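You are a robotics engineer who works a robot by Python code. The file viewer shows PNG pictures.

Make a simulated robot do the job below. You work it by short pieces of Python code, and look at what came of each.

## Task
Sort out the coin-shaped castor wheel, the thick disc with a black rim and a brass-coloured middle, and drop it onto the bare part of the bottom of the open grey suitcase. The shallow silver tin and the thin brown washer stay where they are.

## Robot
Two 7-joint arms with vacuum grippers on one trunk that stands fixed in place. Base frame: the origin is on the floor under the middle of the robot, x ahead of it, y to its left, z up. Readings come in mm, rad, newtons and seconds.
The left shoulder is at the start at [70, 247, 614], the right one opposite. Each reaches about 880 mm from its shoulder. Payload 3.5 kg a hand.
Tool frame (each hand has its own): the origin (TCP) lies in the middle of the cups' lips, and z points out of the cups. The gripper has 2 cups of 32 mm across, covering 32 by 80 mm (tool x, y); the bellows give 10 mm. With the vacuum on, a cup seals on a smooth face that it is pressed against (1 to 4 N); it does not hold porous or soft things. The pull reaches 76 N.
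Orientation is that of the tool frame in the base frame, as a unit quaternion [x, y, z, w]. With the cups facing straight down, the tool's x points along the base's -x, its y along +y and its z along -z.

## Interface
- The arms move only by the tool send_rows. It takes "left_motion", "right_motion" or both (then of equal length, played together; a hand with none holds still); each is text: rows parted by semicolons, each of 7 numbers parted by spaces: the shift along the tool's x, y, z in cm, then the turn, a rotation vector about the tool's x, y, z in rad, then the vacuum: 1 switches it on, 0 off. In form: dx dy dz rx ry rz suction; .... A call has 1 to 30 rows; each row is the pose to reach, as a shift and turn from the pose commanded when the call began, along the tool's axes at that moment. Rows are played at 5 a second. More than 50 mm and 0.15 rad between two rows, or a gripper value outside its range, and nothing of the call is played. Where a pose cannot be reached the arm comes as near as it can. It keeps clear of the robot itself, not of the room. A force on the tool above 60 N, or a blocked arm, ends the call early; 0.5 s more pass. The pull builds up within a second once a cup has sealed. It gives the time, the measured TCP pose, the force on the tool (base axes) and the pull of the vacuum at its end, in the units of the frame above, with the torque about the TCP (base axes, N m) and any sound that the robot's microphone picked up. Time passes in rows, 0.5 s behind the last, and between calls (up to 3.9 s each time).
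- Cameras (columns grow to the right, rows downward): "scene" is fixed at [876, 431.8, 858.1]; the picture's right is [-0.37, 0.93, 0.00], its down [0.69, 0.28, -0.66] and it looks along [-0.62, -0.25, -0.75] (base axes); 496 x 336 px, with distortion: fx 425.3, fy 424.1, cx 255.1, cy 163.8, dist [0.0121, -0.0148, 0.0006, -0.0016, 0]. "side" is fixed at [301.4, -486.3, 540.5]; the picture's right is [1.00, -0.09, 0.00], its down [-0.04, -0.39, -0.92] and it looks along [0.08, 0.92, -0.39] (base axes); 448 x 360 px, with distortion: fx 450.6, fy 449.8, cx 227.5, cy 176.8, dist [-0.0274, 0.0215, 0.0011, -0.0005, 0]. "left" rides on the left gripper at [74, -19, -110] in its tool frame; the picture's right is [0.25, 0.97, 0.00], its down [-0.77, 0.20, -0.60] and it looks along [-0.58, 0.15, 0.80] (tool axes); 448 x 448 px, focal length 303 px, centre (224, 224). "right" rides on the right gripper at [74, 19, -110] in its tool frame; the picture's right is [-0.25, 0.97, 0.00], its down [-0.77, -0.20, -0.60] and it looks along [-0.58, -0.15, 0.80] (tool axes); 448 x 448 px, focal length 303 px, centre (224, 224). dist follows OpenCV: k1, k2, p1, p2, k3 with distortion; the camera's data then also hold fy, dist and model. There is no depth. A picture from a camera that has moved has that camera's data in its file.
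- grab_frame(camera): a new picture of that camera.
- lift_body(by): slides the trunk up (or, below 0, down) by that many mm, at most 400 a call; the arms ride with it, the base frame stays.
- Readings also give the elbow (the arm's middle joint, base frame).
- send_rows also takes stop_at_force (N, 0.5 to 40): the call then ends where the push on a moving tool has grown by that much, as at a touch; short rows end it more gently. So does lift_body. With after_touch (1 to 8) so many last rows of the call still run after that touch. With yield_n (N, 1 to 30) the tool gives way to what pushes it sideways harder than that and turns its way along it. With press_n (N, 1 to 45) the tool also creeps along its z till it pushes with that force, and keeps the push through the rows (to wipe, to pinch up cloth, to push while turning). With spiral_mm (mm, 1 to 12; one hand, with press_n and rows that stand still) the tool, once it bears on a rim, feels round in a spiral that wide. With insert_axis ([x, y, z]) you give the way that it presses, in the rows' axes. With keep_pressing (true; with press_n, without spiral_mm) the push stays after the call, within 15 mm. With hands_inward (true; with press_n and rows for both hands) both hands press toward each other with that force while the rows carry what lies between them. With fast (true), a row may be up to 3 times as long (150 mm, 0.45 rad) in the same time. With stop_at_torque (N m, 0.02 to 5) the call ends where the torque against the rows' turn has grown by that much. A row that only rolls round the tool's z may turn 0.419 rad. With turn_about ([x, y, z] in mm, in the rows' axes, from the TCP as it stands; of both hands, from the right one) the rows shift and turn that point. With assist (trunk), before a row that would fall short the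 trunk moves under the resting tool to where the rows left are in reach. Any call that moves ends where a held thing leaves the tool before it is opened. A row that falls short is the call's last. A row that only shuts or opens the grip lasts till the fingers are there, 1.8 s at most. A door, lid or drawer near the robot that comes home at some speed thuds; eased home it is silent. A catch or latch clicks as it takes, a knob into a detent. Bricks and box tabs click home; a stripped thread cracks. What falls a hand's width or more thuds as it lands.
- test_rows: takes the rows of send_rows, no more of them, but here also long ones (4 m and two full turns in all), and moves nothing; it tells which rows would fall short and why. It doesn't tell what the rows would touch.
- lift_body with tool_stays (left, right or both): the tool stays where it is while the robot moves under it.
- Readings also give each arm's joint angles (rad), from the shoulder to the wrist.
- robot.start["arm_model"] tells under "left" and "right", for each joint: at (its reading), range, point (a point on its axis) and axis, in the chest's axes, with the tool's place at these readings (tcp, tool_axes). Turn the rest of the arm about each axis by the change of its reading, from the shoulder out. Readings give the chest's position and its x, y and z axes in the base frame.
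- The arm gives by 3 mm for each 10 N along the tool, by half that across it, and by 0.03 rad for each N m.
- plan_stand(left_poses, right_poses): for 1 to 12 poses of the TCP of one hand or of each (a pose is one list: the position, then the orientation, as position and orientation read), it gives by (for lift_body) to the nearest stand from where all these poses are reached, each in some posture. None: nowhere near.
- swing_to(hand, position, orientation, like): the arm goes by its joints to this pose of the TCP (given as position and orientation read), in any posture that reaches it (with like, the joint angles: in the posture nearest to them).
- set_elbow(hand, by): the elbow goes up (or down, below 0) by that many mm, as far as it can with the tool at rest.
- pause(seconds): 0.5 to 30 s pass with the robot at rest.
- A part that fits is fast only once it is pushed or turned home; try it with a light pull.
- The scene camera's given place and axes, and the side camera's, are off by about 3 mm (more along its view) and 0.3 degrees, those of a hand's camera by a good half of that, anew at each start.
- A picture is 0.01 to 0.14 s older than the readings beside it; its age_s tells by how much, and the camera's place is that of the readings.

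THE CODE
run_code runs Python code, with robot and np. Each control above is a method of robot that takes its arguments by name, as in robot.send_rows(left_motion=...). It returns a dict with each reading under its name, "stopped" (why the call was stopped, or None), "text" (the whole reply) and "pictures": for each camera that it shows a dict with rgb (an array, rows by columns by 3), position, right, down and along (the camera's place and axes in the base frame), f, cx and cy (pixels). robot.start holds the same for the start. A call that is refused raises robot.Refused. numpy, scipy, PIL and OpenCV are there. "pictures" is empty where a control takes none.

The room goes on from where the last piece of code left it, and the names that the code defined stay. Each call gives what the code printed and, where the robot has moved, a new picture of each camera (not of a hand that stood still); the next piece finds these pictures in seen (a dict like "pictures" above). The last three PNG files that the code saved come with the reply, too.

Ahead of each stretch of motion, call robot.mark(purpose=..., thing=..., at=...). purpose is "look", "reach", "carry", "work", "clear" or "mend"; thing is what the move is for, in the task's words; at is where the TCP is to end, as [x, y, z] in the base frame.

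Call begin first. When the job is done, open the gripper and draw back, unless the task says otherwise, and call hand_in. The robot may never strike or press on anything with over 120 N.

Request:
begin()

```text
The code runs in /workdir/runs/start0.
clock: 0.0
left_position: [337.4, 401.5, 443.5]
left_orientation: [0.001, 1.0, -0.001, 0.0]
left_contact_force: [0.0, -0.1, -0.6]
left_ft_torque: [0.0, -0.01, 0.0]
left_pull: 0.1
left_joint angles: [2.8, 0.154, -0.508, 2.403, -0.037, -0.365, -0.515]
left_elbow: [210.7, 315.8, 936.0]
right_position: [458.0, 35.1, 391.8]
right_orientation: [0.001, 1.0, -0.001, -0.001]
right_contact_force: [-0.7, 0.4, 0.1]
right_ft_torque: [0.01, 0.02, 0.01]
right_pull: 0.1
right_joint angles: [2.124, -0.079, 1.009, 1.747, 0.88, -0.443, 0.255]
right_elbow: [381.8, -191.7, 785.2]
trunk travel left (down, up): [-109.0, 731.0]
chest position: [1.3, 2.9, 614.2]
chest axes: [[1.0, -0.0002, -0.0001], [0.0002, 1.0, -0.0046], [0.0001, 0.0046, 1.0]]
at 0 s; pictures: scene, right, left, side
```

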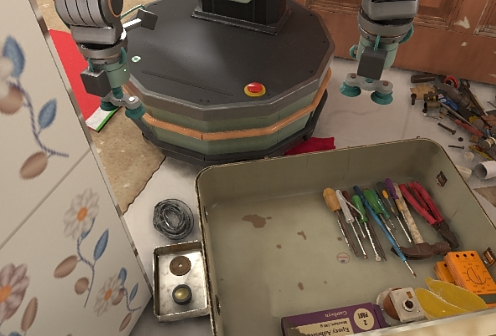

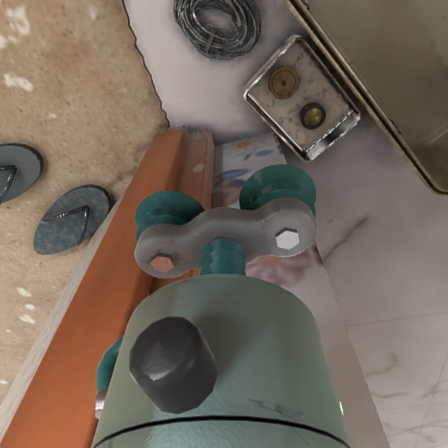

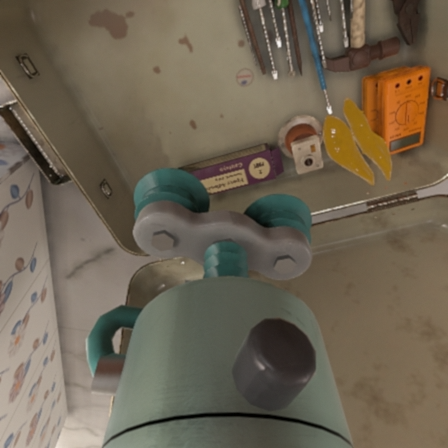

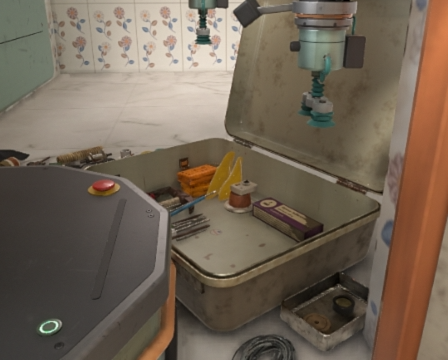

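```python
from PIL import Image
import cv2
P=robot.start['pictures']
for k,v in P.items():
    print(k,{a:(b if a!='rgb' else b.shape) for a,b in v.items()})
print(robot.start.keys()); print(robot.start['arm_model'])
def crop(p,box,s,name):
    im=Image.fromarray(p['rgb']).crop(box)
    im.resize((im.width*s,im.height*s),Image.BICUBIC).save(name)
crop(P['scene'],(120,180,270,336),6,'a.png')
crop(P['right'],(210,10,400,190),5,'b.png')
crop(P['side'],(260,240,420,360),6,'c.png')
```

```text
scene {'position': array([876. , 431.8, 858.1]), 'right': array([-0.3704,  0.9289,  0.    ]), 'down': array([ 0.6945,  0.277 , -0.664 ]), 'along': array([-0.6168, -0.246 , -0.7477]), 'f': 425.3, 'cx': 255.1, 'cy': 163.8, 'fy': 424.1, 'dist': array([ 0.0121, -0.0148,  0.0006, -0.0016,  0.    ]), 'model': 'radial', 'age_s': 0.031, 'rgb': (336, 496, 3)}
right {'position': array([385.3,  53.2, 502.9]), 'right': array([ 0.2531,  0.9674, -0.0017]), 'down': array([ 0.7714, -0.2008,  0.6038]), 'along': array([ 0.5838, -0.1541, -0.7972]), 'f': 302.7, 'cx': 224.0, 'cy': 224.0, 'age_s': 0.025, 'rgb': (448, 448, 3)}
left {'position': array([263.4, 381.2, 553.2]), 'right': array([-2.521e-01,  9.677e-01,  8.000e-04]), 'down': array([0.7714, 0.2005, 0.6039]), 'along': array([ 0.5843,  0.1529, -0.7971]), 'f': 302.7, 'cx': 224.0, 'cy': 224.0, 'age_s': 0.037, 'rgb': (448, 448, 3)}
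side {'position': array([ 301.4, -486.3,  540.5]), 'right': array([ 0.9958, -0.0913,  0.    ]), 'down': array([-0.0354, -0.3863, -0.9217]), 'along': array([ 0.0841,  0.9178, -0.3879]), 'f': 450.6, 'cx': 227.5, 'cy': 176.8, 'fy': 449.8, 'dist': array([-0.0274,  0.0215,  0.0011, -0.0005,  0.    ]), 'model': 'radial', 'age_s': 0.031, 'rgb': (360, 448, 3)}
dict_keys(['stopped', 'text', 'clock', 'left_position', 'left_orientation', 'left_contact_force', 'left_ft_torque', 'left_pull', 'left_joint angles', 'left_elbow', 'right_position', 'right_orientation', 'right_contact_force', 'right_ft_torque', 'right_pull', 'right_joint angles', 'right_elbow', 'trunk travel left (down, up)', 'chest position', 'chest axes', 'pictures', 'arm_model'])
{'left': {'at': [2.79898, 0.15411, -0.50719, 2.40262, -0.03613, -0.36408, -0.5147], 'range': [[-1.15192, 2.96706], [-0.40143, 2.56563], [-2.56563, 2.56563], [0.03491, 2.51327], [-1.46608, 1.46608], [-2.00713, 2.00713], [-3.00197, 3.00197]], 'point': [[69.9, 171.4, 0.3], [69.9, 243.9, 0.7], [105.5, 259.9, 100.5], [213.3, 312.2, 322.2], [313.4, 381.2, 94.7], [337.5, 395.3, 22.2], [337.5, 395.8, -32.8]], 'axis': [[0.0, -1.0, -0.0046], [-0.9419, -0.0015, 0.3359], [-0.3319, -0.1492, -0.9314], [-0.5025, 0.8636, 0.0407], [0.8137, 0.4565, 0.36], [0.4917, -0.8708, -0.0071], [-0.0002, -0.0082, 1.0]], 'slides': [False, False, False, False, False, False, False], 'tcp': [337.6, 396.9, -167.8], 'tool_axes': [[-1.0, 0.0007, -0.0002], [0.0007, 1.0, 0.0082], [0.0002, 0.0082, -1.0]]}, 'right': {'at': [2.12389, -0.07871, 1.0081, 1.74777, 0.87965, -0.44349, 0.25499], 'range': [[-1.15192, 2.96706], [-0.40143, 2.56563], [-2.56563, 2.56563], [0.03491, 2.51327], [-1.46608, 1.46608], [-2.00713, 2.00713], [-3.00197, 3.00197]], 'point': [[69.9, -177.0, -1.3], [69.9, -249.5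, -1.6], [160.8, -241.4, 54.6], [379.9, -196.0, 170.6], [425.2, 20.6, 38.1], [457.5, 29.5, -32.0], [457.5, 29.9, -87.0]], 'axis': [[0.0, -1.0, -0.0046], [0.5254, 0.0039, -0.8508], [0.8482, 0.0762, 0.5241], [-0.4801, 0.5286, 0.7001], [-0.8743, -0.2238, -0.4306], [0.2514, -0.9678, -0.0074], [-0.0001, 0.0076, -1.0]], 'slides': [False, False, False, False, False, False, False], 'tcp': [457.4, 31.0, -222.0], 'tool_axes': [[-1.0, 0.0009, 0.0002], [0.0009, 1.0, 0.0076], [-0.0001, 0.0076, -1.0]]}}
at 0 s; pictures: a.png, b.png, c.png
```

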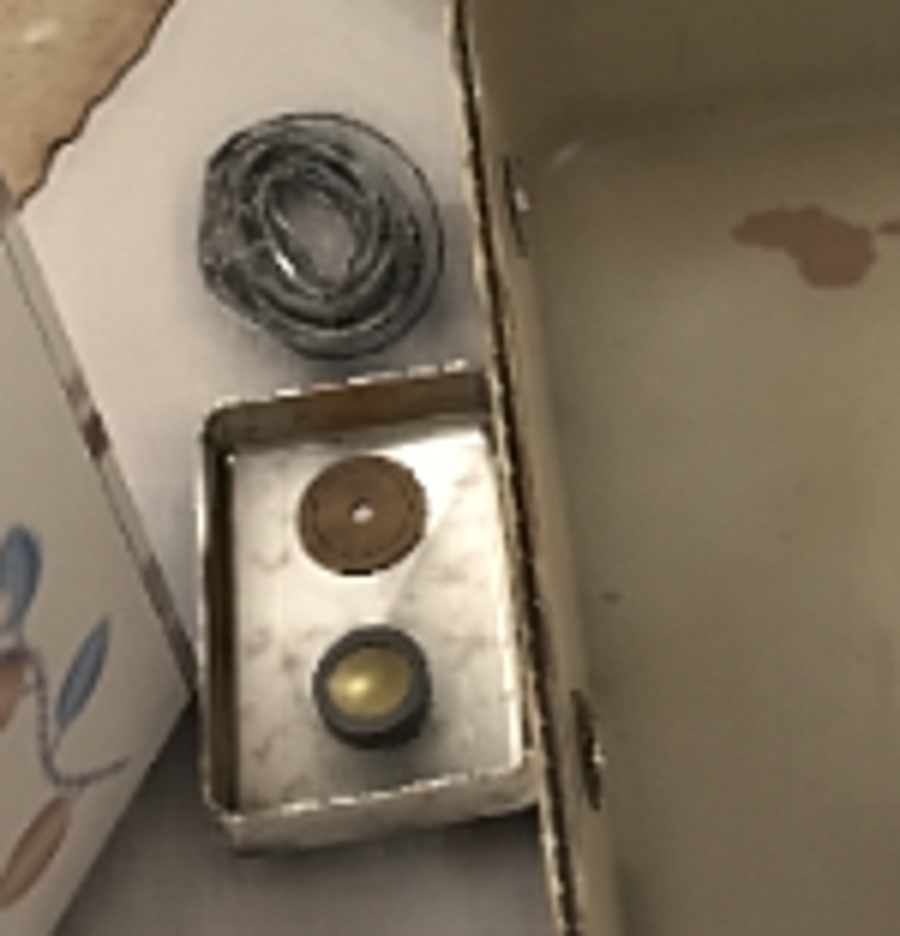

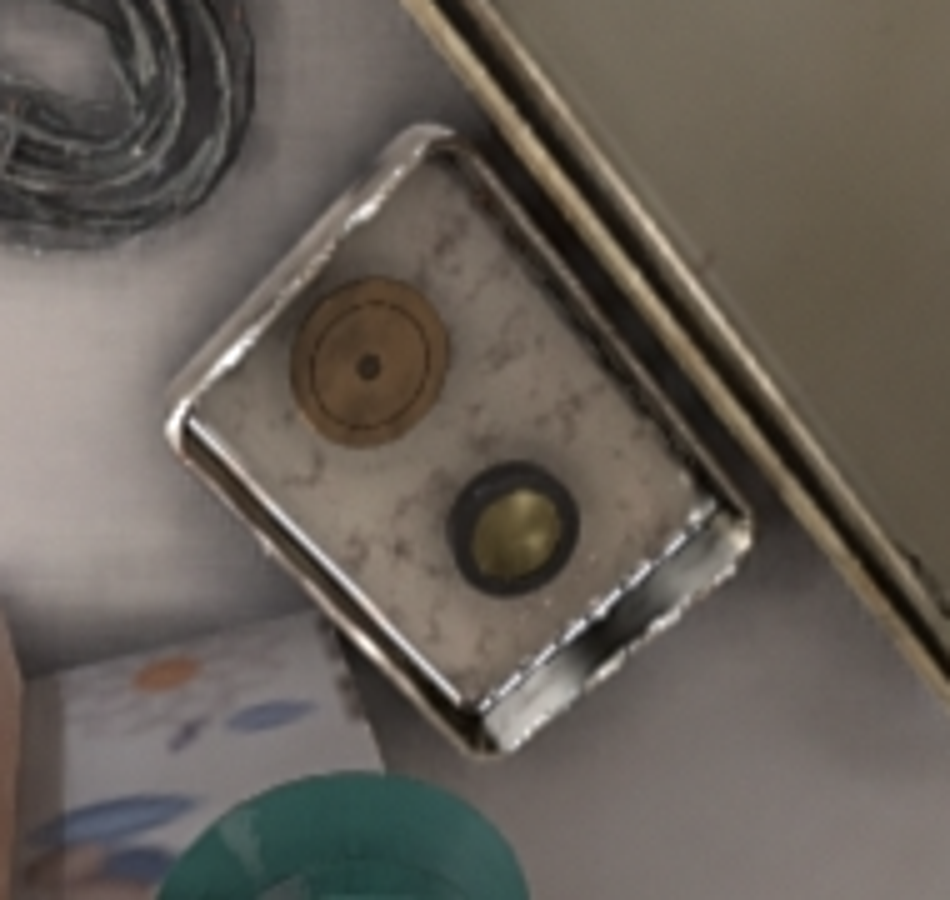

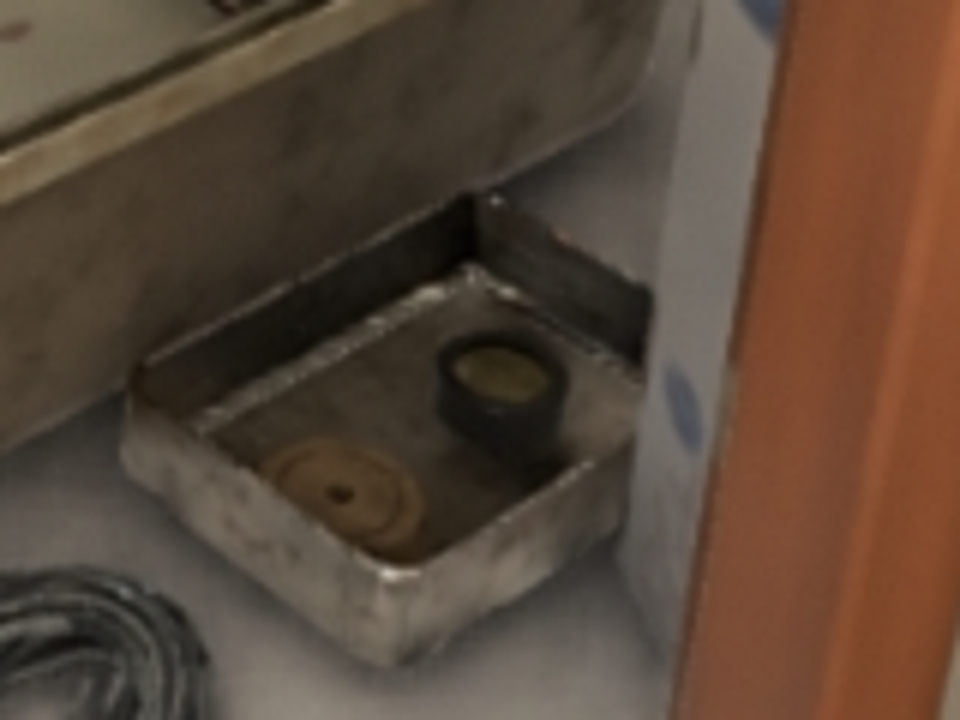

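```python
np.set_printoptions(precision=2,suppress=True)
def ray(p,uv):
    K=np.array([[p['f'],0,p['cx']],[0,p.get('fy',p['f']),p['cy']],[0,0,1.]])
    d=np.array(p.get('dist',np.zeros(5)),float)
    x,y=cv2.undistortPoints(np.array([[uv]],float),K,d)[0,0]
    r=x*p['right']+y*p['down']+p['along']
    return np.array(p['position'],float),r/np.linalg.norm(r)
def proj(p,X):
    X=np.atleast_2d(np.array(X,float))-p['position']
    c=np.stack([X@p['right'],X@p['down'],X@p['along']],1)
    K=np.array([[p['f'],0,p['cx']],[0,p.get('fy',p['f']),p['cy']],[0,0,1.]])
    d=np.array(p.get('dist',np.zeros(5)),float)
    return cv2.projectPoints(c,np.zeros(3),np.zeros(3),K,d)[0][:,0]
def tri(*obs):
    A=np.zeros((3,3));b=np.zeros(3)
    for p,uv in obs:
        o,r=ray(p,uv);M=np.eye(3)-np.outer(r,r);A+=M;b+=M@o
    X=np.linalg.solve(A,b)
    return X,[ (proj(p,X)[0]-uv).round(1) for p,uv in obs]
def onz(p,uv,z):
    o,r=ray(p,uv);return o+r*(z-o[2])/r[2]
sc=lambda x,y:(P['scene'],(120+x/6-.5,180+y/6-.5))
ri=lambda x,y:(P['right'],(210+x/5-.5,10+y/5-.5))
si=lambda x,y:(P['side'],(260+x/6-.5,240+y/6-.5))
print('wheel top',tri(sc(370,680),ri(517,533),si(503,372)))
print('washer',tri(sc(362,514),ri(369,366),si(340,493)))
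print('tin rim near-right',tri(sc(208,412),ri(172,420),si(395,575)))
print('tin rim near-left',tri(sc(485,365),ri(435,122),si(130,375)))
print('tin rim far-left',tri(ri(755,530),si(480,190)))
print('tin rim far-right',tri(sc(215,820),ri(490,758)))
print('wall base corner',tri(sc(195,690),ri(325,612)), onz(*sc(195,690),0),onz(*ri(325,612),0),onz(*si(620,560),0))
for k in P: Image.fromarray(P[k]['rgb']).resize((P[k]['rgb'].shape[1]*3,P[k]['rgb'].shape[0]*3),Image.BICUBIC).save(k+'.png')
crop(P['scene'],(0,0,496,336),3,'a.png');crop(P['right'],(0,0,448,448),3,'b.png');crop(P['side'],(0,0,448,360),3,'c.png')
```

```text
wheel top (array([570.44, 148.57,  18.92]), [array([ 1.7, -1.1]), array([-0.5,  1.4]), array([0.9, 0.8])])
washer (array([511.46, 111.59,   9.7 ]), [array([ 1.4, -1. ]), array([-0.3,  1. ]), array([1.2, 0.9])])
tin rim near-right (array([506.32,  50.05,  35.51]), [array([ 1.9, -1. ]), array([-0.5,  2.1]), array([0.8, 1. ])])
tin rim near-left (array([451.8 , 134.03,  37.18]), [array([ 1.1, -1.3]), array([0.4, 2.7]), array([0.2, 1.3])])
tin rim far-left (array([579.84, 215.22,  38.74]), [array([-0. ,  1.1]), array([-0.8,  0.2])])
tin rim far-right (array([638.61, 129.58,  32.34]), [array([ 1.5, -0.2]), array([-1.3,  1.3])])
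wall base corner (array([589.76,  85.73,  -4.53]), [array([ 1.7, -0.2]), array([-1.5,  1.6])]) [592.95  84.46   0.  ] [585.86  88.25   0.  ] [585.27  89.98   0.  ]
at 0 s; pictures: a.png, b.png, c.png
```

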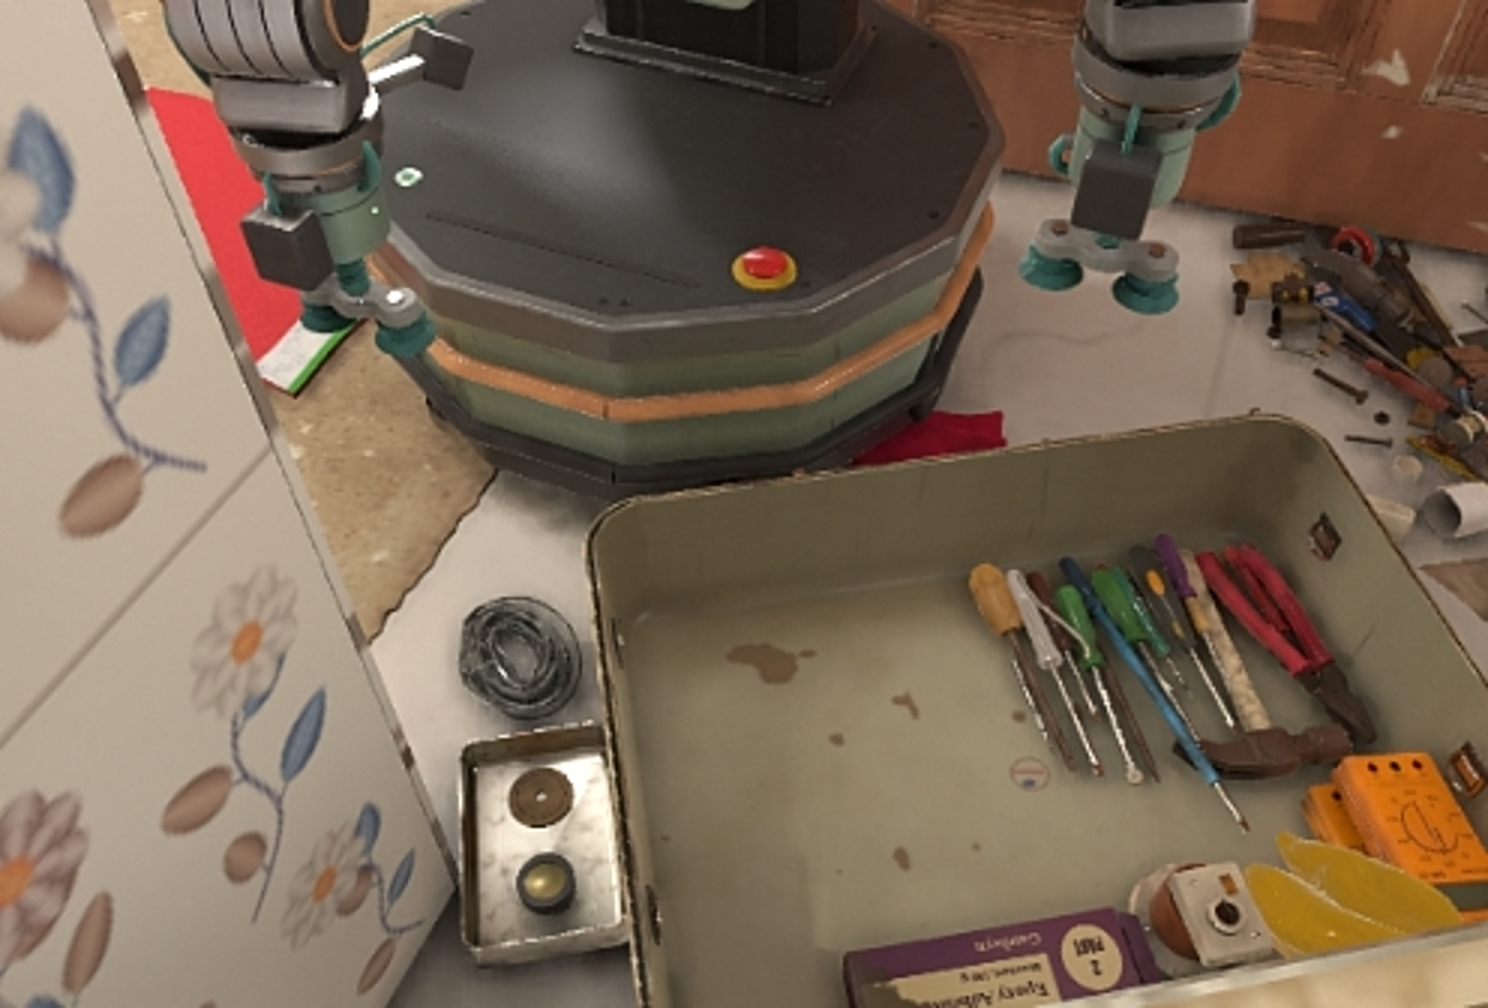

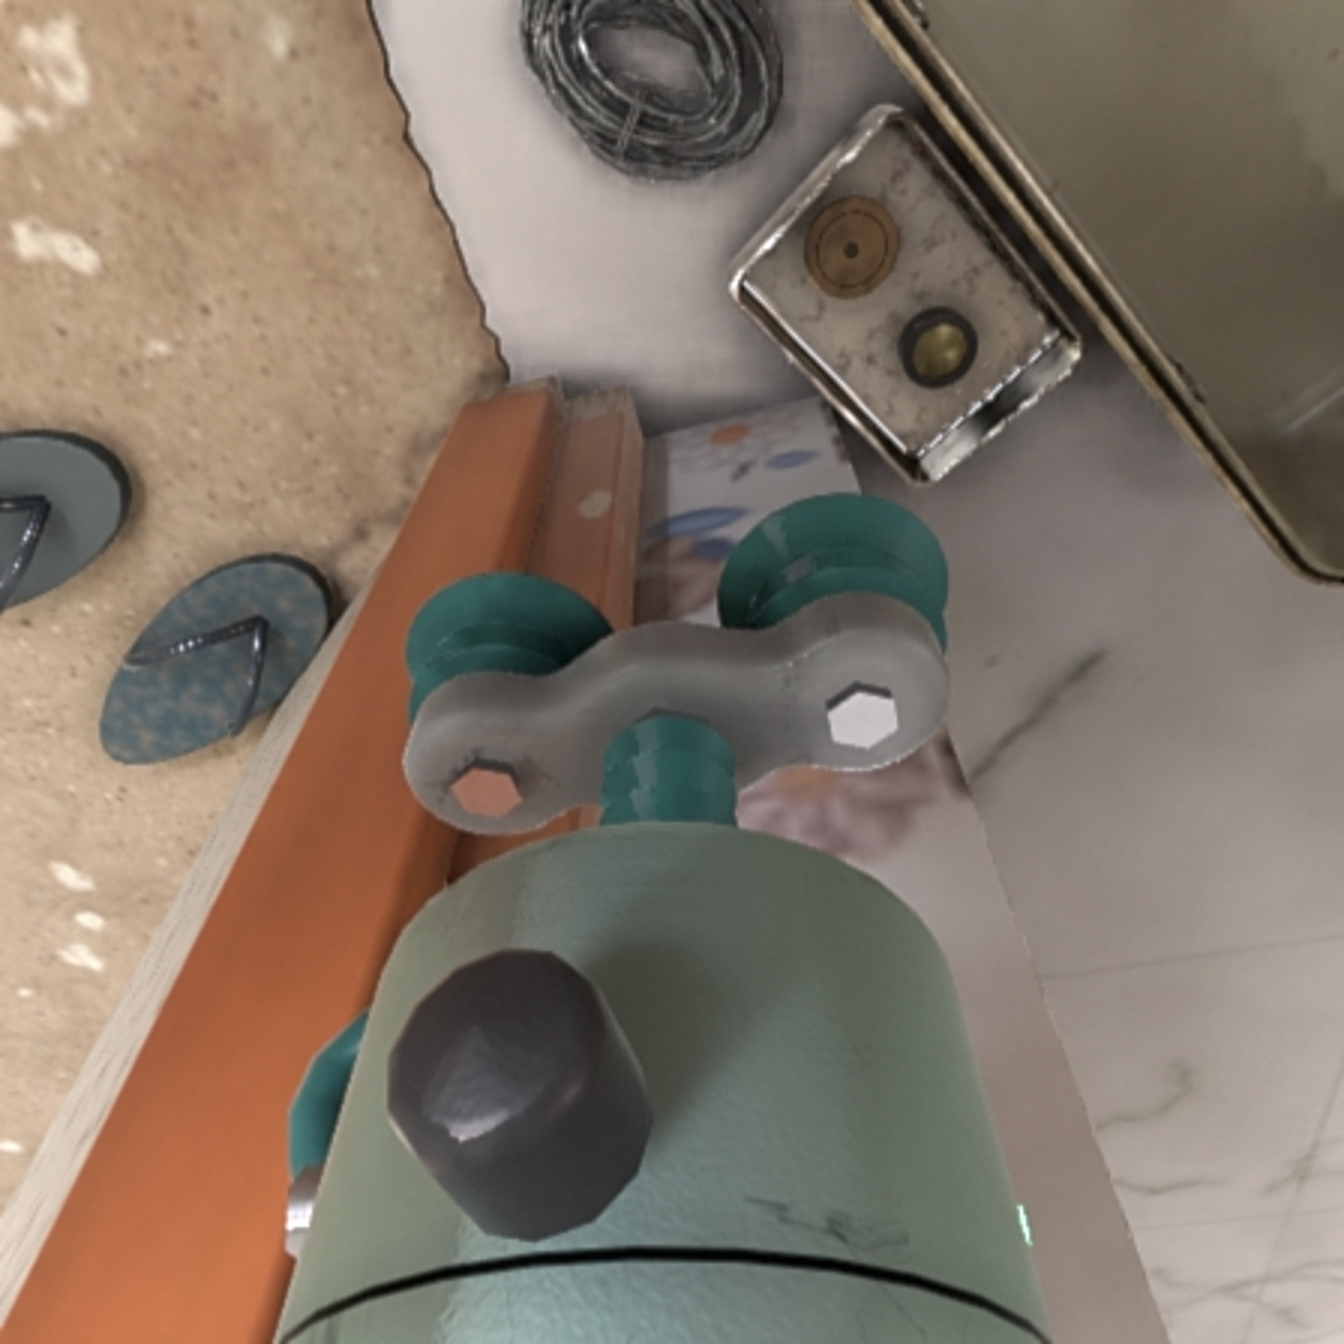

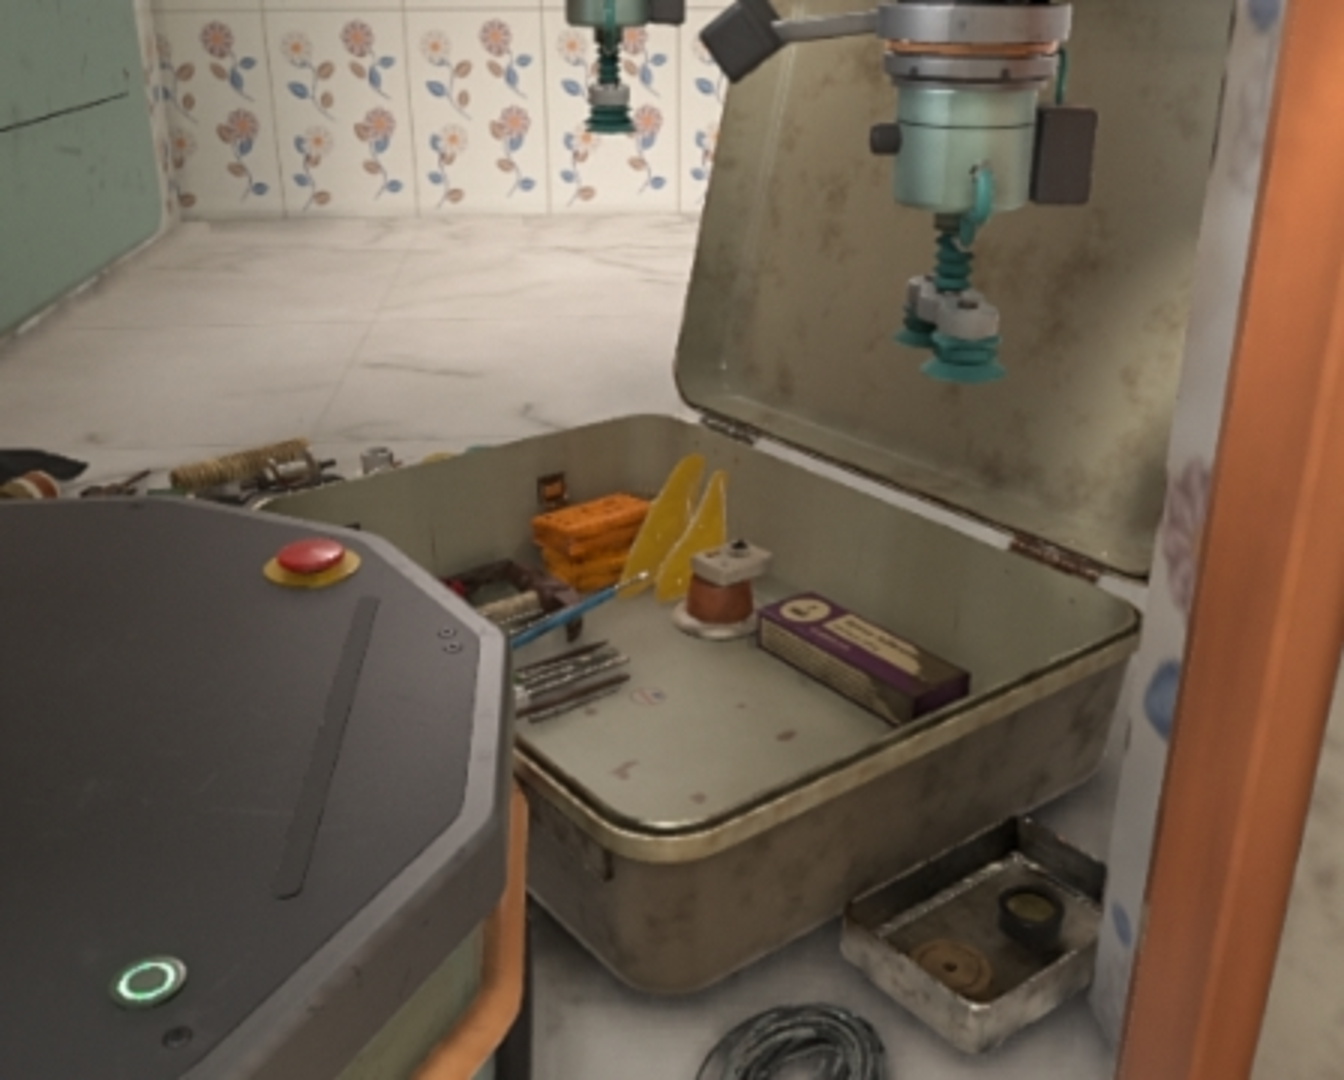

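```python
S=lambda x,y:(P['scene'],(x/3-.5,y/3-.5))
Rr=lambda x,y:(P['right'],(x/3-.5,y/3-.5))
D=lambda x,y:(P['side'],(x/3-.5,y/3-.5))
L=lambda x,y:(P['left'],(x/3-.5,y/3-.5))
print('wall floor line scene',onz(*S(458,885),0),onz(*S(385,1005),0))
print('wall floor right',[onz(*Rr(*u),0) for u in [(825,396),(645,438),(630,388),(565,398),(555,376),(470,400)]])
print('stains',tri(S(903,857),D(787,735)),tri(S(837,739),D(699,798)),tri(S(1030,773),D(648,696)))
for z in (110,120,130,140,150):
    print(z,'scene',[onz(*S(*u),z)[:2] for u in [(587,560),(612,780),(637,1000)]],'right',[onz(*Rr(*u),z)[:2] for u in [(860,0),(1080,300),(1290,565)]],'side',[onz(*D(*u),z)[:2] for u in [(730,825),(930,728),(1125,640)]])
crop(P['left'],(0,0,448,448),3,'a.png')
crop(P['side'],(220,0,390,140),7,'b.png')
crop(P['scene'],(40,0,170,130),8,'c.png')
```

```text
wall floor line scene [592.82  84.78   0.  ] [683.    83.49   0.  ]
wall floor right [array([585.18,  88.36,   0.  ]), array([583.46, -16.61,   0.  ]), array([553.02, -16.77,   0.  ]), array([549.24, -53.91,   0.  ]), array([535.98, -55.26,   0.  ]), array([ 536.76, -106.31,    0.  ])]
stains (array([459.11, 371.4 ,   9.3 ]), [array([ 0.7, -0.8]), array([0.9, 0.5])]) (array([385.68, 295.59,   8.83]), [array([ 0.7, -0.9]), array([1.1, 0.7])]) (array([359.89, 438.87,   9.11]), [array([ 0.6, -0.9]), array([0.9, 0.6])])
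110 scene [array([371.26,  85.63]), array([529.6 , 184.99]), array([651.76, 261.78])] right [array([405.39, 114.25]), array([527.93, 188.96]), array([684.75, 290.9 ])] side [array([382.16, 121.69]), array([516.19, 210.61]), array([680.92, 312.48])]
120 scene [array([378.01,  90.26]), array([534.23, 188.29]), array([654.76, 264.06])] right [array([404.87, 112.69]), array([524.3 , 185.51]), array([677.13, 284.85])] side [array([380.28, 107.57]), array([511.2 , 194.42]), array([672.1 , 293.92])]
130 scene [array([384.76,  94.89]), array([538.86, 191.58]), array([657.75, 266.33])] right [array([404.36, 111.14]), array([520.67, 182.05]), array([669.51, 278.8 ])] side [array([378.41,  93.44]), array([506.21, 178.23]), array([663.29, 275.37])]
140 scene [array([391.51,  99.51]), array([543.49, 194.88]), array([660.75, 268.6 ])] right [array([403.85, 109.59]), array([517.04, 178.59]), array([661.89, 272.75])] side [array([376.53,  79.32]), array([501.22, 162.05]), array([654.47, 256.81])]
150 scene [array([398.25, 104.14]), array([548.12, 198.18]), array([663.75, 270.87])] right [array([403.34, 108.03]), array([513.41, 175.14]), array([654.27, 266.7 ])] side [array([374.65,  65.2 ]), array([496.24, 145.86]), array([645.66, 238.26])]
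at 0 s; pictures: a.png, b.png, c.png
```

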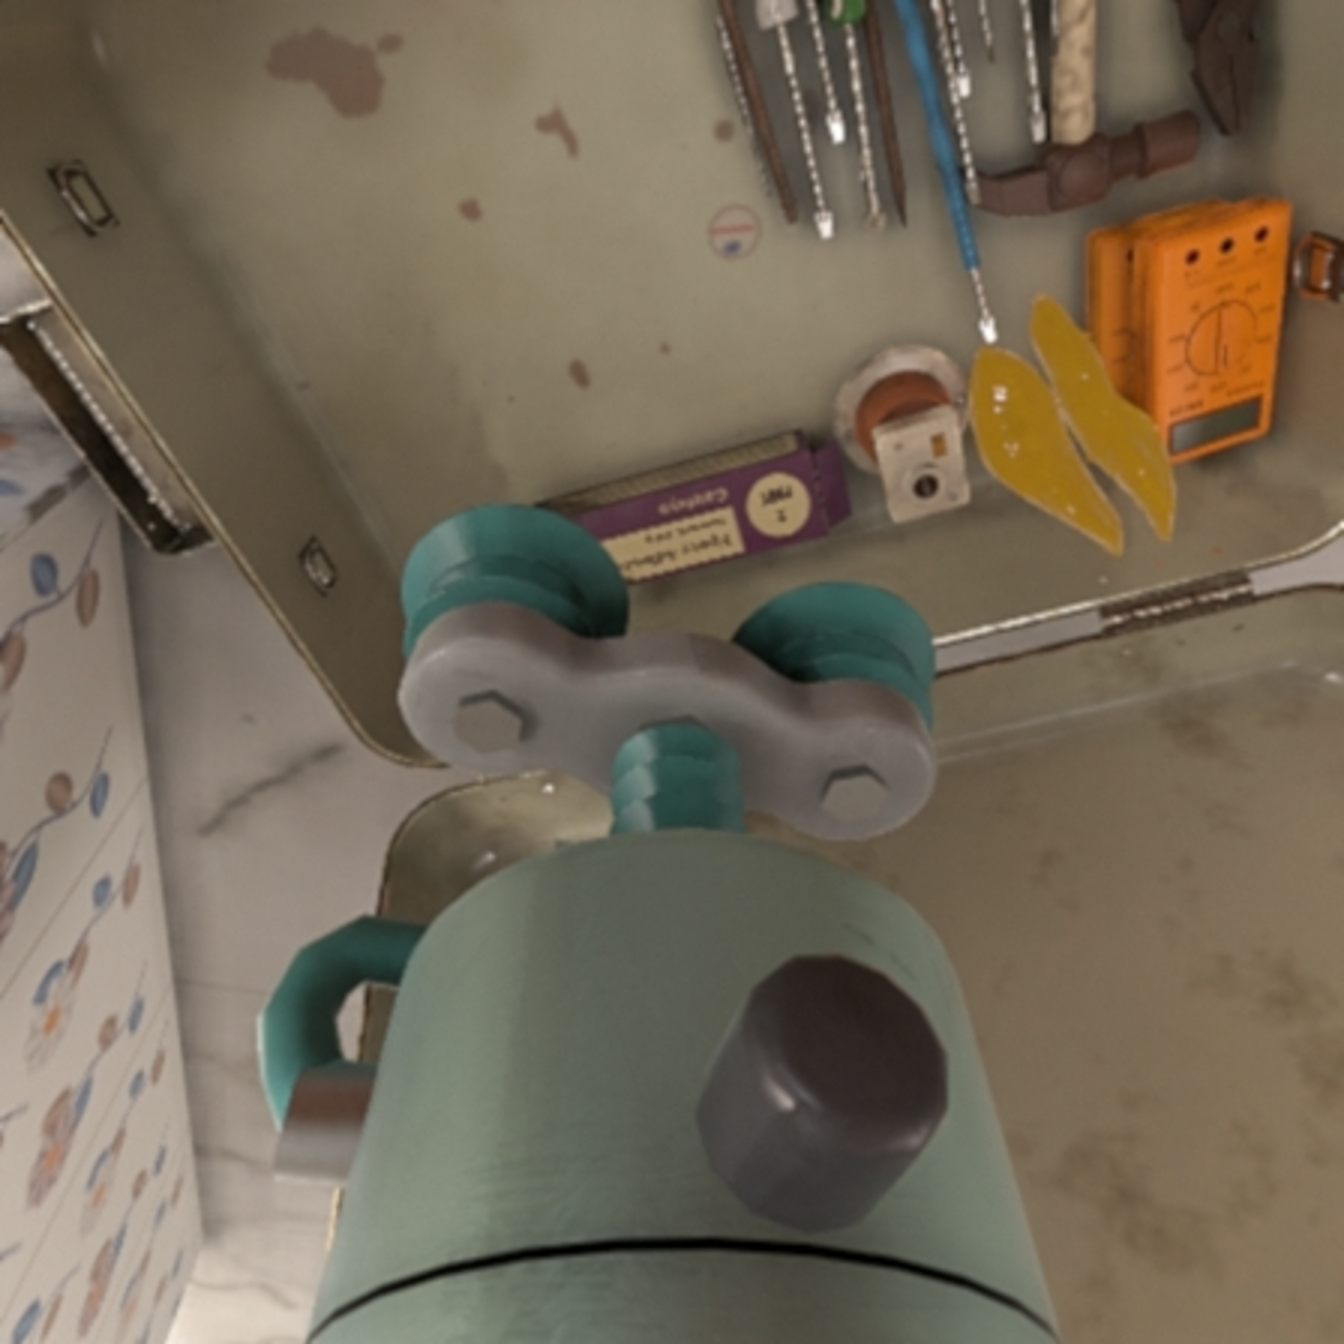

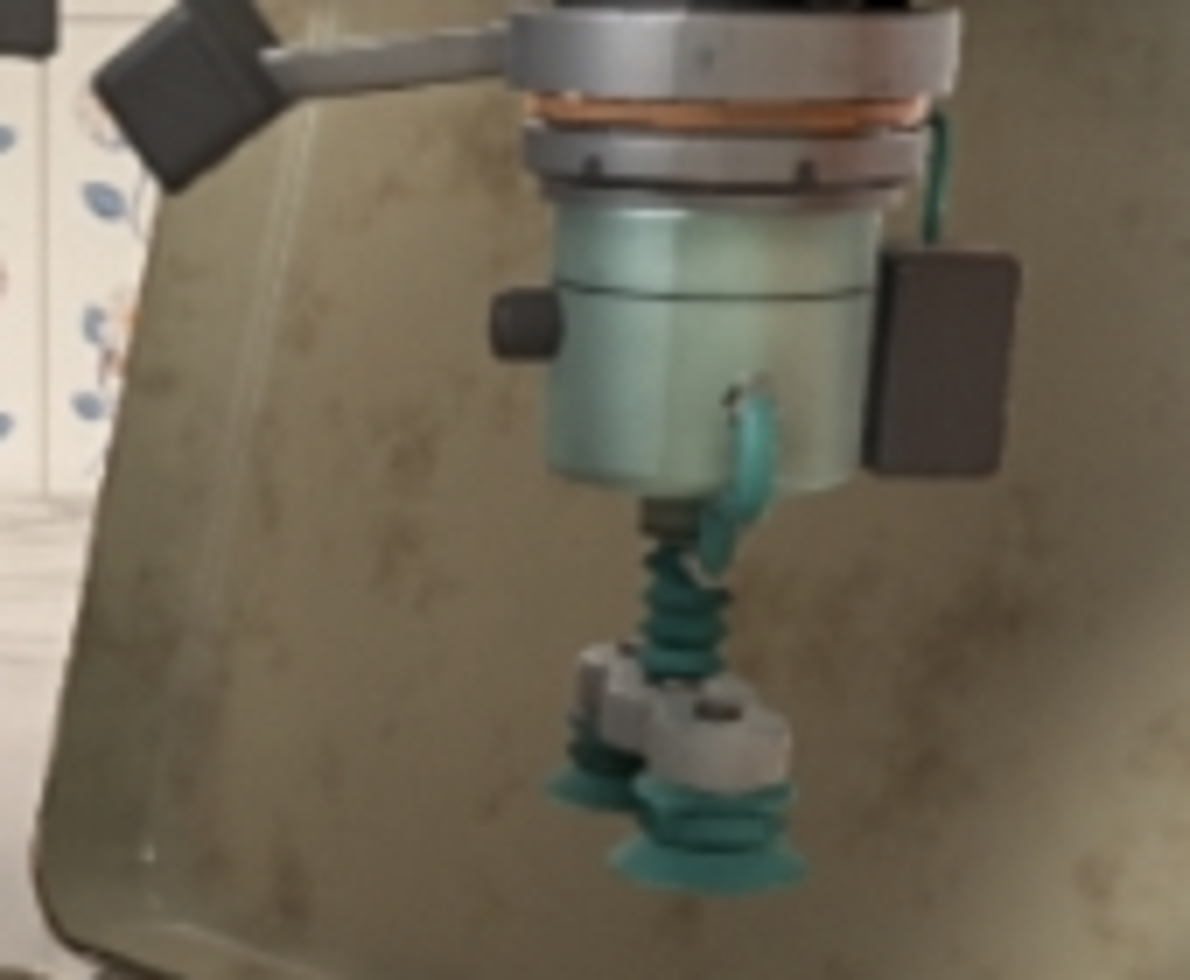

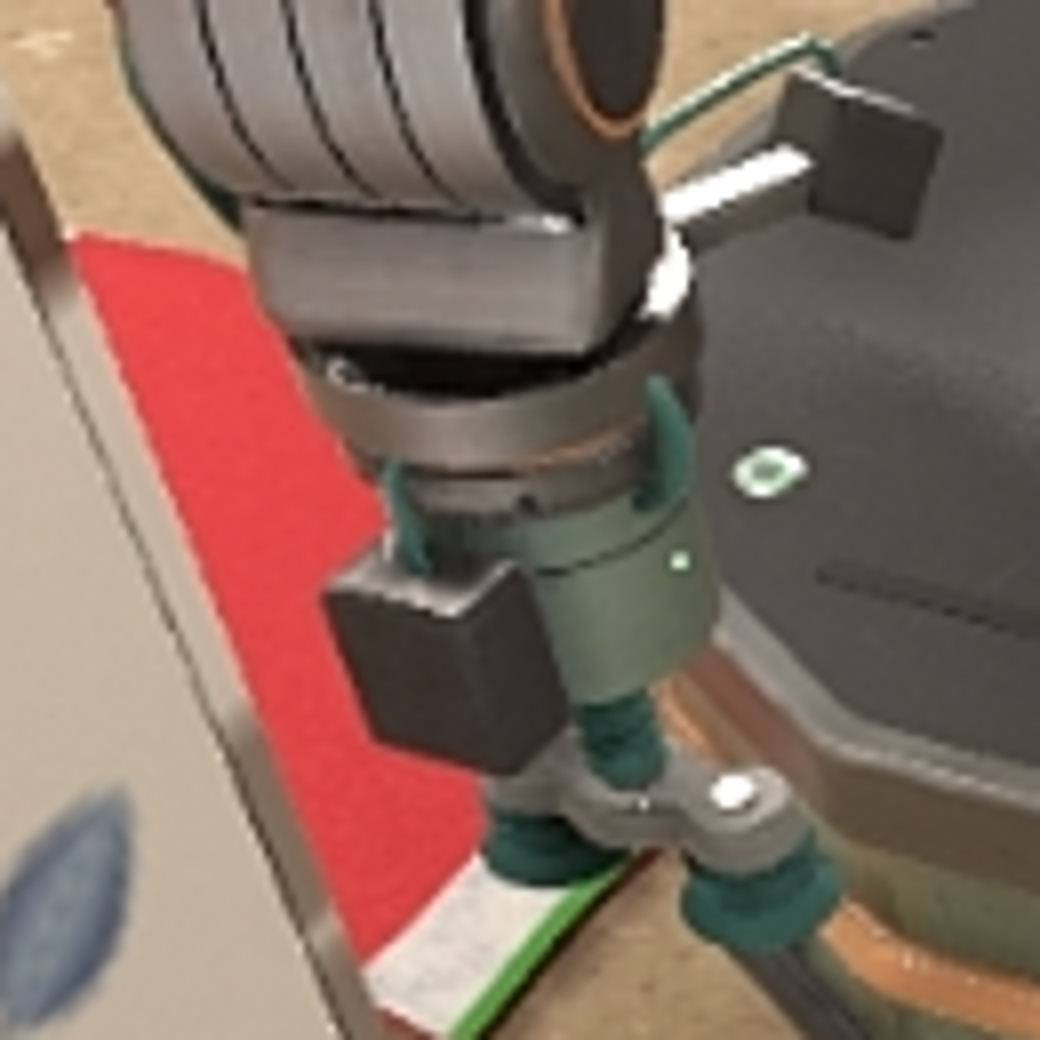

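```python
from scipy.spatial.transform import Rotation as Rot
st=robot.start
Db=lambda x,y:(P['side'],(220+x/7-.5,y/7-.5))
Sc=lambda x,y:(P['scene'],(40+x/8-.5,y/8-.5))
Rt=Rot.from_quat(st['right_orientation']);pt=np.array(st['right_position'])
def ony(p,uv,y):
    o,r=ray(p,uv);return o+r*(y-o[1])/r[1]
T=lambda X:Rt.inv().apply(X-pt)
for nm,u,y in [('box top outer',(1020,262),-16),('box bottom outer',(1000,472),-16),('box inner',(868,472),-16),('knob',(490,325),0),('body l',(548,465),0),('flange l',(508,50),0),('flange r',(958,50),0),('cam bottom',(175,193),15),('cam outer',(92,82),15),('cam inner',(290,105),15),('cup l',(610,865),-24),('cup r',(805,868),-24),('far cup l',(545,790),24)]:
    print(nm,T(ony(*Db(*u),pt[1]+y)))
for u in [(325,590),(455,620),(515,560)]: print('box top',T(onz(*Sc(*u),pt[2]+99)))
def Ryaw(a):  # a = heading of the tool's y in base, deg
    a=np.radians(a);y=np.array([np.cos(a),np.sin(a),0]);z=np.array([0,0,-1.]);return Rot.from_matrix(np.stack([np.cross(y,z),y,z],1))
def rows(p0,R0,poses,vac):
    out=[]
    for i,(p,R) in enumerate(poses):
        d=R0.inv().apply(np.array(p)-p0)/10;rv=(R0.inv()*R).as_rotvec()
        v=vac[i] if hasattr(vac,'__len__') else vac
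        out.append(' '.join('%.4f'%x for x in [*d,*rv])+' %d'%v)
    return '; '.join(out)
W=np.array([570.4,148.6,20])
for hand in ('left','right'):
    p0=np.array(st[hand+'_position']);R0=Rot.from_quat(st[hand+'_orientation'])
    R=Ryaw(12);g=W-R.apply([0,24,0])
    print(hand,g,robot.test_rows(**{hand+'_motion':rows(p0,R0,[(g+[0,0,160],R),(g,R),(g+[0,0,160],R),([430,290,180],R),([430,290,28],R)],0)})['text'])
    print(robot.plan_stand(**{hand+'_poses':[[*g,*R.as_quat()]]})['text'])
# wheel size
print([onz(*ri(*u),20) for u in [(455,540),(580,525),(510,598),(522,470)]])
print([onz(*si(*u),20) for u in [(437,368),(569,378)]],[onz(*sc(*u),20) for u in [(312,684),(430,676)]])
```

```text
box top outer [-43.92 -16.11 -98.99]
box bottom outer [-44.52 -16.04 -65.86]
box inner [-22.27 -16.09 -66.06]
knob [ 37.96  -0.25 -87.83]
body l [ 26.95  -0.18 -65.16]
flange l [  37.34   -0.33 -130.12]
flange r [ -36.03   -0.19 -130.3 ]
cam bottom [  88.12   14.61 -107.5 ]
cam outer [ 101.87   14.55 -124.72]
cam inner [  69.5    14.62 -121.15]
cup l [ 18.28 -24.04  -2.97]
cup r [-15.25 -23.97  -1.7 ]
far cup l [17.99 23.96 -3.37]
box top [-46.51 -18.84 -99.06]
box top [-45.21   7.7  -99.11]
box top [-26.46   7.04 -99.07]
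left [546.92 143.61  20.  ] every row is in reach
by: -100.0
right [546.92 143.61  20.  ] right hand would fall short: row 1, 2, 3, 4, 5 (row 1: joint 2 at its end (1 is at the shoulder); short by 42.0 mm and 0.227 rad; no clear posture reaches the last pose from here; with assist the robot looks for a place from which the rows are in reach)
by: None
[array([565.23, 130.19,  20.  ]), array([570.45, 168.64,  20.  ]), array([588.4 , 145.42,  20.  ]), array([548.99, 152.35,  20.  ])]
[array([549.82, 153.31,  20.  ]), array([587.76, 144.98,  20.  ])] [array([582.84, 128.86,  20.  ]), array([565.27, 165.29,  20.  ])]
at 0 s; pictures: scene, side
```

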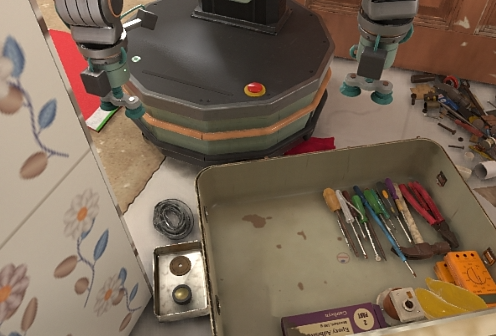

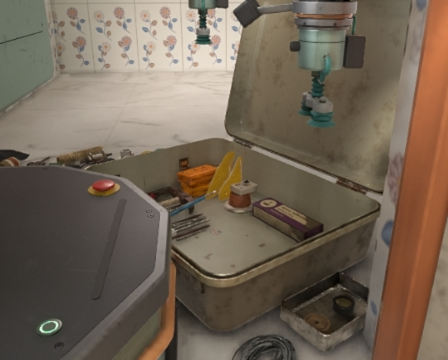

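```python
from scipy.optimize import least_squares
M=st['arm_model']['left']
def fk(q,M=M,cp=np.array(st['chest position']),ca=np.array(st['chest axes'])):
    Rm=np.eye(3);t=np.zeros(3);pts=[]
    for i in range(7):
        p=np.array(M['point'][i]);a=np.array(M['axis'][i]);a=a/np.linalg.norm(a)
        pts.append(Rm@p+t)
        Ri=Rot.from_rotvec(a*(q[i]-M['at'][i])).as_matrix()
        t=Rm@(p-Ri@p)+t;Rm=Rm@Ri
    tcp=Rm@np.array(M['tcp'])+t;ax=Rm@np.array(M['tool_axes']).T
    return ca.T@tcp+cp,ca.T@ax,np.array(pts)@ca+cp
q0=np.array(st['left_joint angles']);print(fk(q0))
lo,hi=np.array(M['range']).T
def ik(p,R,q0,dz=0):
    f=lambda q:np.r_[fk(q)[0]+[0,0,dz]-p,200*(Rot.from_matrix(fk(q)[1])*R.inv()).as_rotvec(),.5*(q-q0)]
    s=least_squares(f,np.clip(q0,lo+1e-3,hi-1e-3),bounds=(lo,hi));return s.x,np.linalg.norm(s.fun[:6])
R=Ryaw(15);g=W-R.apply([0,24,0])
for dz in (0,-50,-100):
    q=q0
    for p in ([450,260,330],g+[0,0,160],g,[420,280,28]):
        q,e=ik(np.array(p),R,q,dz);print(dz,np.array(p),q,round(e,2),fk(q)[2][3:6]+[0,0,dz])
print('right',fk(np.array(st['right_joint angles']),st['arm_model']['right'])[2])
```

```text
(array([338.8 , 398.84, 444.78]), array([[-1.,  0.,  0.],
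       [ 0.,  1.,  0.],
       [-0.,  0., -1.]]), array([[ 71.23, 174.29, 613.7 ],
       [ 71.25, 246.79, 613.77],
       [106.76, 263.23, 713.53],
       [214.36, 316.52, 935.1 ],
       [314.53, 384.57, 707.34],
       [338.69, 398.3 , 634.79],
       [338.69, 398.5 , 579.78]]))
0 [450 260 330] [ 2.33 -0.12 -0.17  2.13 -0.21 -0.21 -1.29] 0.0 [[351.08 209.08 834.86]
 [434.   260.36 596.04]
 [449.97 260.02 520.01]]
0 [547.22 142.39 180.  ] [ 1.84 -0.26 -0.01  1.52 -0.09 -0.32 -1.04] 0.0 [[412.73 156.89 676.48]
 [523.85 148.96 443.83]
 [547.18 142.42 370.01]]
0 [547.22 142.39  20.  ] [ 1.37 -0.22 -0.08  1.03 -0.03 -0.35 -1.06] 0.0 [[406.7  169.38 513.12]
 [521.58 148.95 283.07]
 [547.18 142.42 210.01]]
0 [420 280  28] [ 1.47 -0.06 -0.19  1.59 -0.18  0.11 -1.26] 0.0 [[423.71 232.76 548.81]
 [428.75 279.64 295.2 ]
 [419.97 280.02 218.01]]
-50 [450 260 330] [ 2.47 -0.12 -0.17  2.16 -0.21 -0.32 -1.3 ] 0.0 [[317.13 208.7  822.02]
 [425.68 260.37 593.81]
 [449.97 260.02 520.01]]
-50 [547.22 142.39 180.  ] [ 1.98 -0.26  0.    1.61 -0.1  -0.35 -1.03] 0.0 [[401.15 155.84 671.07]
 [521.35 149.78 442.91]
 [547.18 142.42 370.01]]
-50 [547.22 142.39  20.  ] [ 1.53 -0.24 -0.06  1.22 -0.05 -0.31 -1.05] 0.0 [[417.16 163.69 518.15]
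 [524.34 148.5  284.02]
 [547.18 142.42 210.01]]
-50 [420 280  28] [ 1.61 -0.06 -0.19  1.74 -0.19  0.13 -1.28] 0.0 [[429.19 230.35 548.24]
 [429.81 279.81 295.07]
 [419.97 280.02 218.01]]
-100 [450 260 330] [ 2.6  -0.13 -0.17  2.17 -0.22 -0.45 -1.3 ] 0.0 [[280.2  206.99 802.48]
 [416.56 260.48 590.15]
 [449.97 260.02 520.01]]
-100 [547.22 142.39 180.  ] [ 2.1  -0.26  0.01  1.68 -0.13 -0.41 -1.03] 0.0 [[384.55 155.09 662.26]
 [517.71 151.04 441.38]
 [547.18 142.42 370.01]]
-100 [547.22 142.39  20.  ] [ 1.68 -0.25 -0.04  1.37 -0.07 -0.3  -1.04] 0.0 [[418.9  158.78 519.09]
 [525.11 148.56 284.25]
 [547.18 142.42 210.01]]
-100 [420 280  28] [ 1.75 -0.07 -0.19  1.88 -0.21  0.12 -1.3 ] 0.0 [[427.78 227.88 547.76]
 [429.26 280.02 295.14]
 [419.97 280.02 218.01]]
right [[  71.16 -174.12  613.71]
 [  71.15 -246.62  613.74]
 [ 162.05 -238.25  669.9 ]
 [ 381.13 -192.27  785.71]
 [ 426.48   23.85  652.44]
 [ 458.81   32.47  582.32]
 [ 458.86   32.66  527.32]]
at 0 s; pictures: none, as the robot has not moved
```

```python
def bez(C,n,ease=True):
    from math import comb
    C=np.array(C,float);k=len(C)-1;t=np.linspace(0,1,400)
    B=sum(comb(k,i)*((t**i*(1-t)**(k-i))[:,None])*C[i] for i in range(k+1))
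    s=np.r_[0,np.cumsum(np.linalg.norm(np.diff(B,axis=0),axis=1))];s/=s[-1]
    u=np.arange(1,n+1)/n
    if ease:u=3*u**2-2*u**3
    return np.stack([np.interp(u,s,B[:,j]) for j in range(3)],1),u
p0=np.array(st['left_position']);R0=Rot.from_quat(st['left_orientation'])
RG=Ryaw(15);g=W-RG.apply([0,24,0]);h=np.array([g[0],g[1],130.])
pts,u=bez([p0,[440,280,370],[g[0]-5,g[1]+8,290],h],18)
rv=(R0.inv()*RG).as_rotvec()
v=np.clip(np.arange(1,19)/14,0,1);v=3*v**2-2*v**3
poses=[(p,R0*Rot.from_rotvec(rv*k)) for p,k in zip(pts,v)]
print(pts, np.linalg.norm(np.diff(pts,axis=0),axis=1).max(), np.diff(v).max()*np.linalg.norm(rv))
m=rows(p0,R0,poses,0)
t=robot.test_rows(left_motion=m)['text'];print(t)
if 'every row' in t:
    robot.mark(purpose='reach',thing='castor wheel',at=h.tolist())
    r=robot.send_rows(left_motion=m);print(r['text'])
    cmd=(h.copy(),RG)
```

```text
[[339.92 398.52 441.7 ]
 [347.07 390.03 436.55]
 [358.23 376.72 428.44]
 [372.78 359.29 417.67]
 [390.03 338.48 404.45]
 [409.3  315.1  388.91]
 [429.85 290.   371.06]
 [450.89 264.12 350.82]
 [471.59 238.49 328.13]
 [491.03 214.24 302.96]
 [508.3  192.55 275.54]
 [522.55 174.51 246.55]
 [533.24 160.86 217.27]
 [540.34 151.67 189.54]
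 [544.41 146.3  165.34]
 [546.34 143.66 146.46]
 [547.06 142.63 134.29]
 [547.22 142.39 130.  ]] 39.99862555495029 0.13908290368489937
every row is in reach
clock: 4.1
left_position: [548.6, 142.8, 129.0]
left_orientation: [0.607, 0.795, 0.002, 0.0]
left_contact_force: [0.8, 0.2, -0.4]
left_ft_torque: [-0.02, -0.03, -0.02]
left_pull: 0.1
left_joint angles: [1.702, -0.225, 0.017, 1.389, -0.002, -0.307, -1.08]
left_elbow: [416.6, 165.9, 626.1]
right_position: [458.2, 35.5, 392.2]
right_orientation: [0.001, 1.0, -0.001, -0.001]
right_contact_force: [-1.0, 0.2, 0.0]
right_ft_torque: [0.0, 0.01, -0.02]
right_pull: 0.0
right_joint angles: [2.126, -0.08, 1.009, 1.745, 0.881, -0.447, 0.255]
right_elbow: [379.3, -191.3, 785.3]
left joints allow a turn about the tool's z of: [0.873, -5.061]
trunk travel left (down, up): [-109.0, 731.0]
chest position: [1.3, 2.8, 613.9]
chest axes: [[1.0, 0.0, -0.0002], [0.0, 1.0, -0.0045], [0.0002, 0.0045, 1.0]]
at 4 s; pictures: scene, left, side
```

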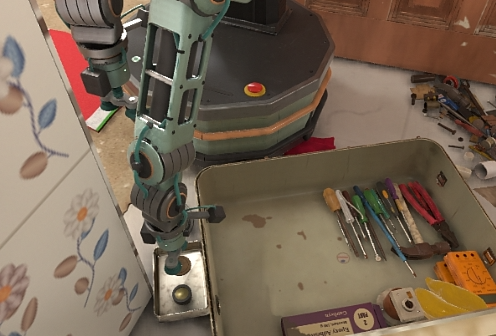

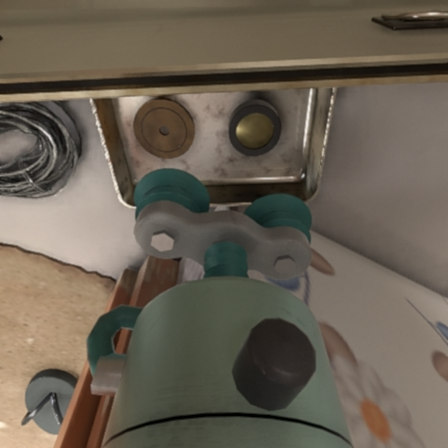

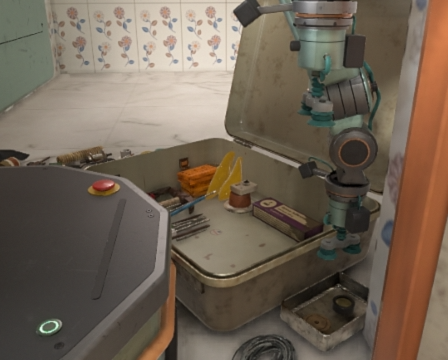

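```python
Q=dict(seen)
pl=Q['left'];print({a:b for a,b in pl.items() if a!='rgb'})
crop(pl,(215,85,295,165),12,'a.png')
pm=np.array(r['left_position']);Rm=Rot.from_quat(r['left_orientation'])
print('cam in tool',Rm.inv().apply(pl['position']-pm))
def circ(c,rad,R=None):
    a=np.linspace(0,2*np.pi,60);X=np.stack([rad*np.cos(a),rad*np.sin(a),0*a],1)
    return (R.apply(X) if R is not None else X)+c
def overlay(p,box,s,curves,name):
    im=Image.fromarray(p['rgb']).crop(box);im=np.array(im.resize((im.width*s,im.height*s),Image.BICUBIC))
    for X,col in curves:
        uv=(proj(p,X)+.5-box[:2])*s
        cv2.polylines(im,[uv.round().astype(np.int32)],False,col,1,cv2.LINE_AA)
    Image.fromarray(im).save(name)
cur=[(circ(W,20),(255,0,0))]+[(circ(pm+Rm.apply([0,y,0]),16,Rm),(255,255,0)) for y in(-24,24)]
overlay(pl,(110,70,340,260),5,cur,'b.png')
overlay(Q['side'],(280,150,410,350),6,cur,'c.png')
print([onz(pl,u,z) for u in [(100,99),(250,91),(400,85)] for z in (110,120)])
print(onz(pl,(256,131),20))
```

```text
{'position': array([510.2, 208.1, 239.7]), 'right': array([0.87, 0.5 , 0.  ]), 'down': array([ 0.39, -0.69,  0.6 ]), 'along': array([ 0.3 , -0.52, -0.8 ]), 'f': 302.7, 'cx': 224.0, 'cy': 224.0, 'age_s': 0.047}
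cam in tool [  73.38  -19.49 -110.58]
[array([483.52, 153.74, 110.  ]), array([485.58, 157.93, 120.  ]), array([535.1 , 186.77, 110.  ]), array([533.18, 188.42, 120.  ]), array([585.94, 218.43, 110.  ]), array([580.1 , 217.63, 120.  ])]
[571.31 150.76  20.  ]
at 4 s; pictures: a.png, b.png, c.png
```

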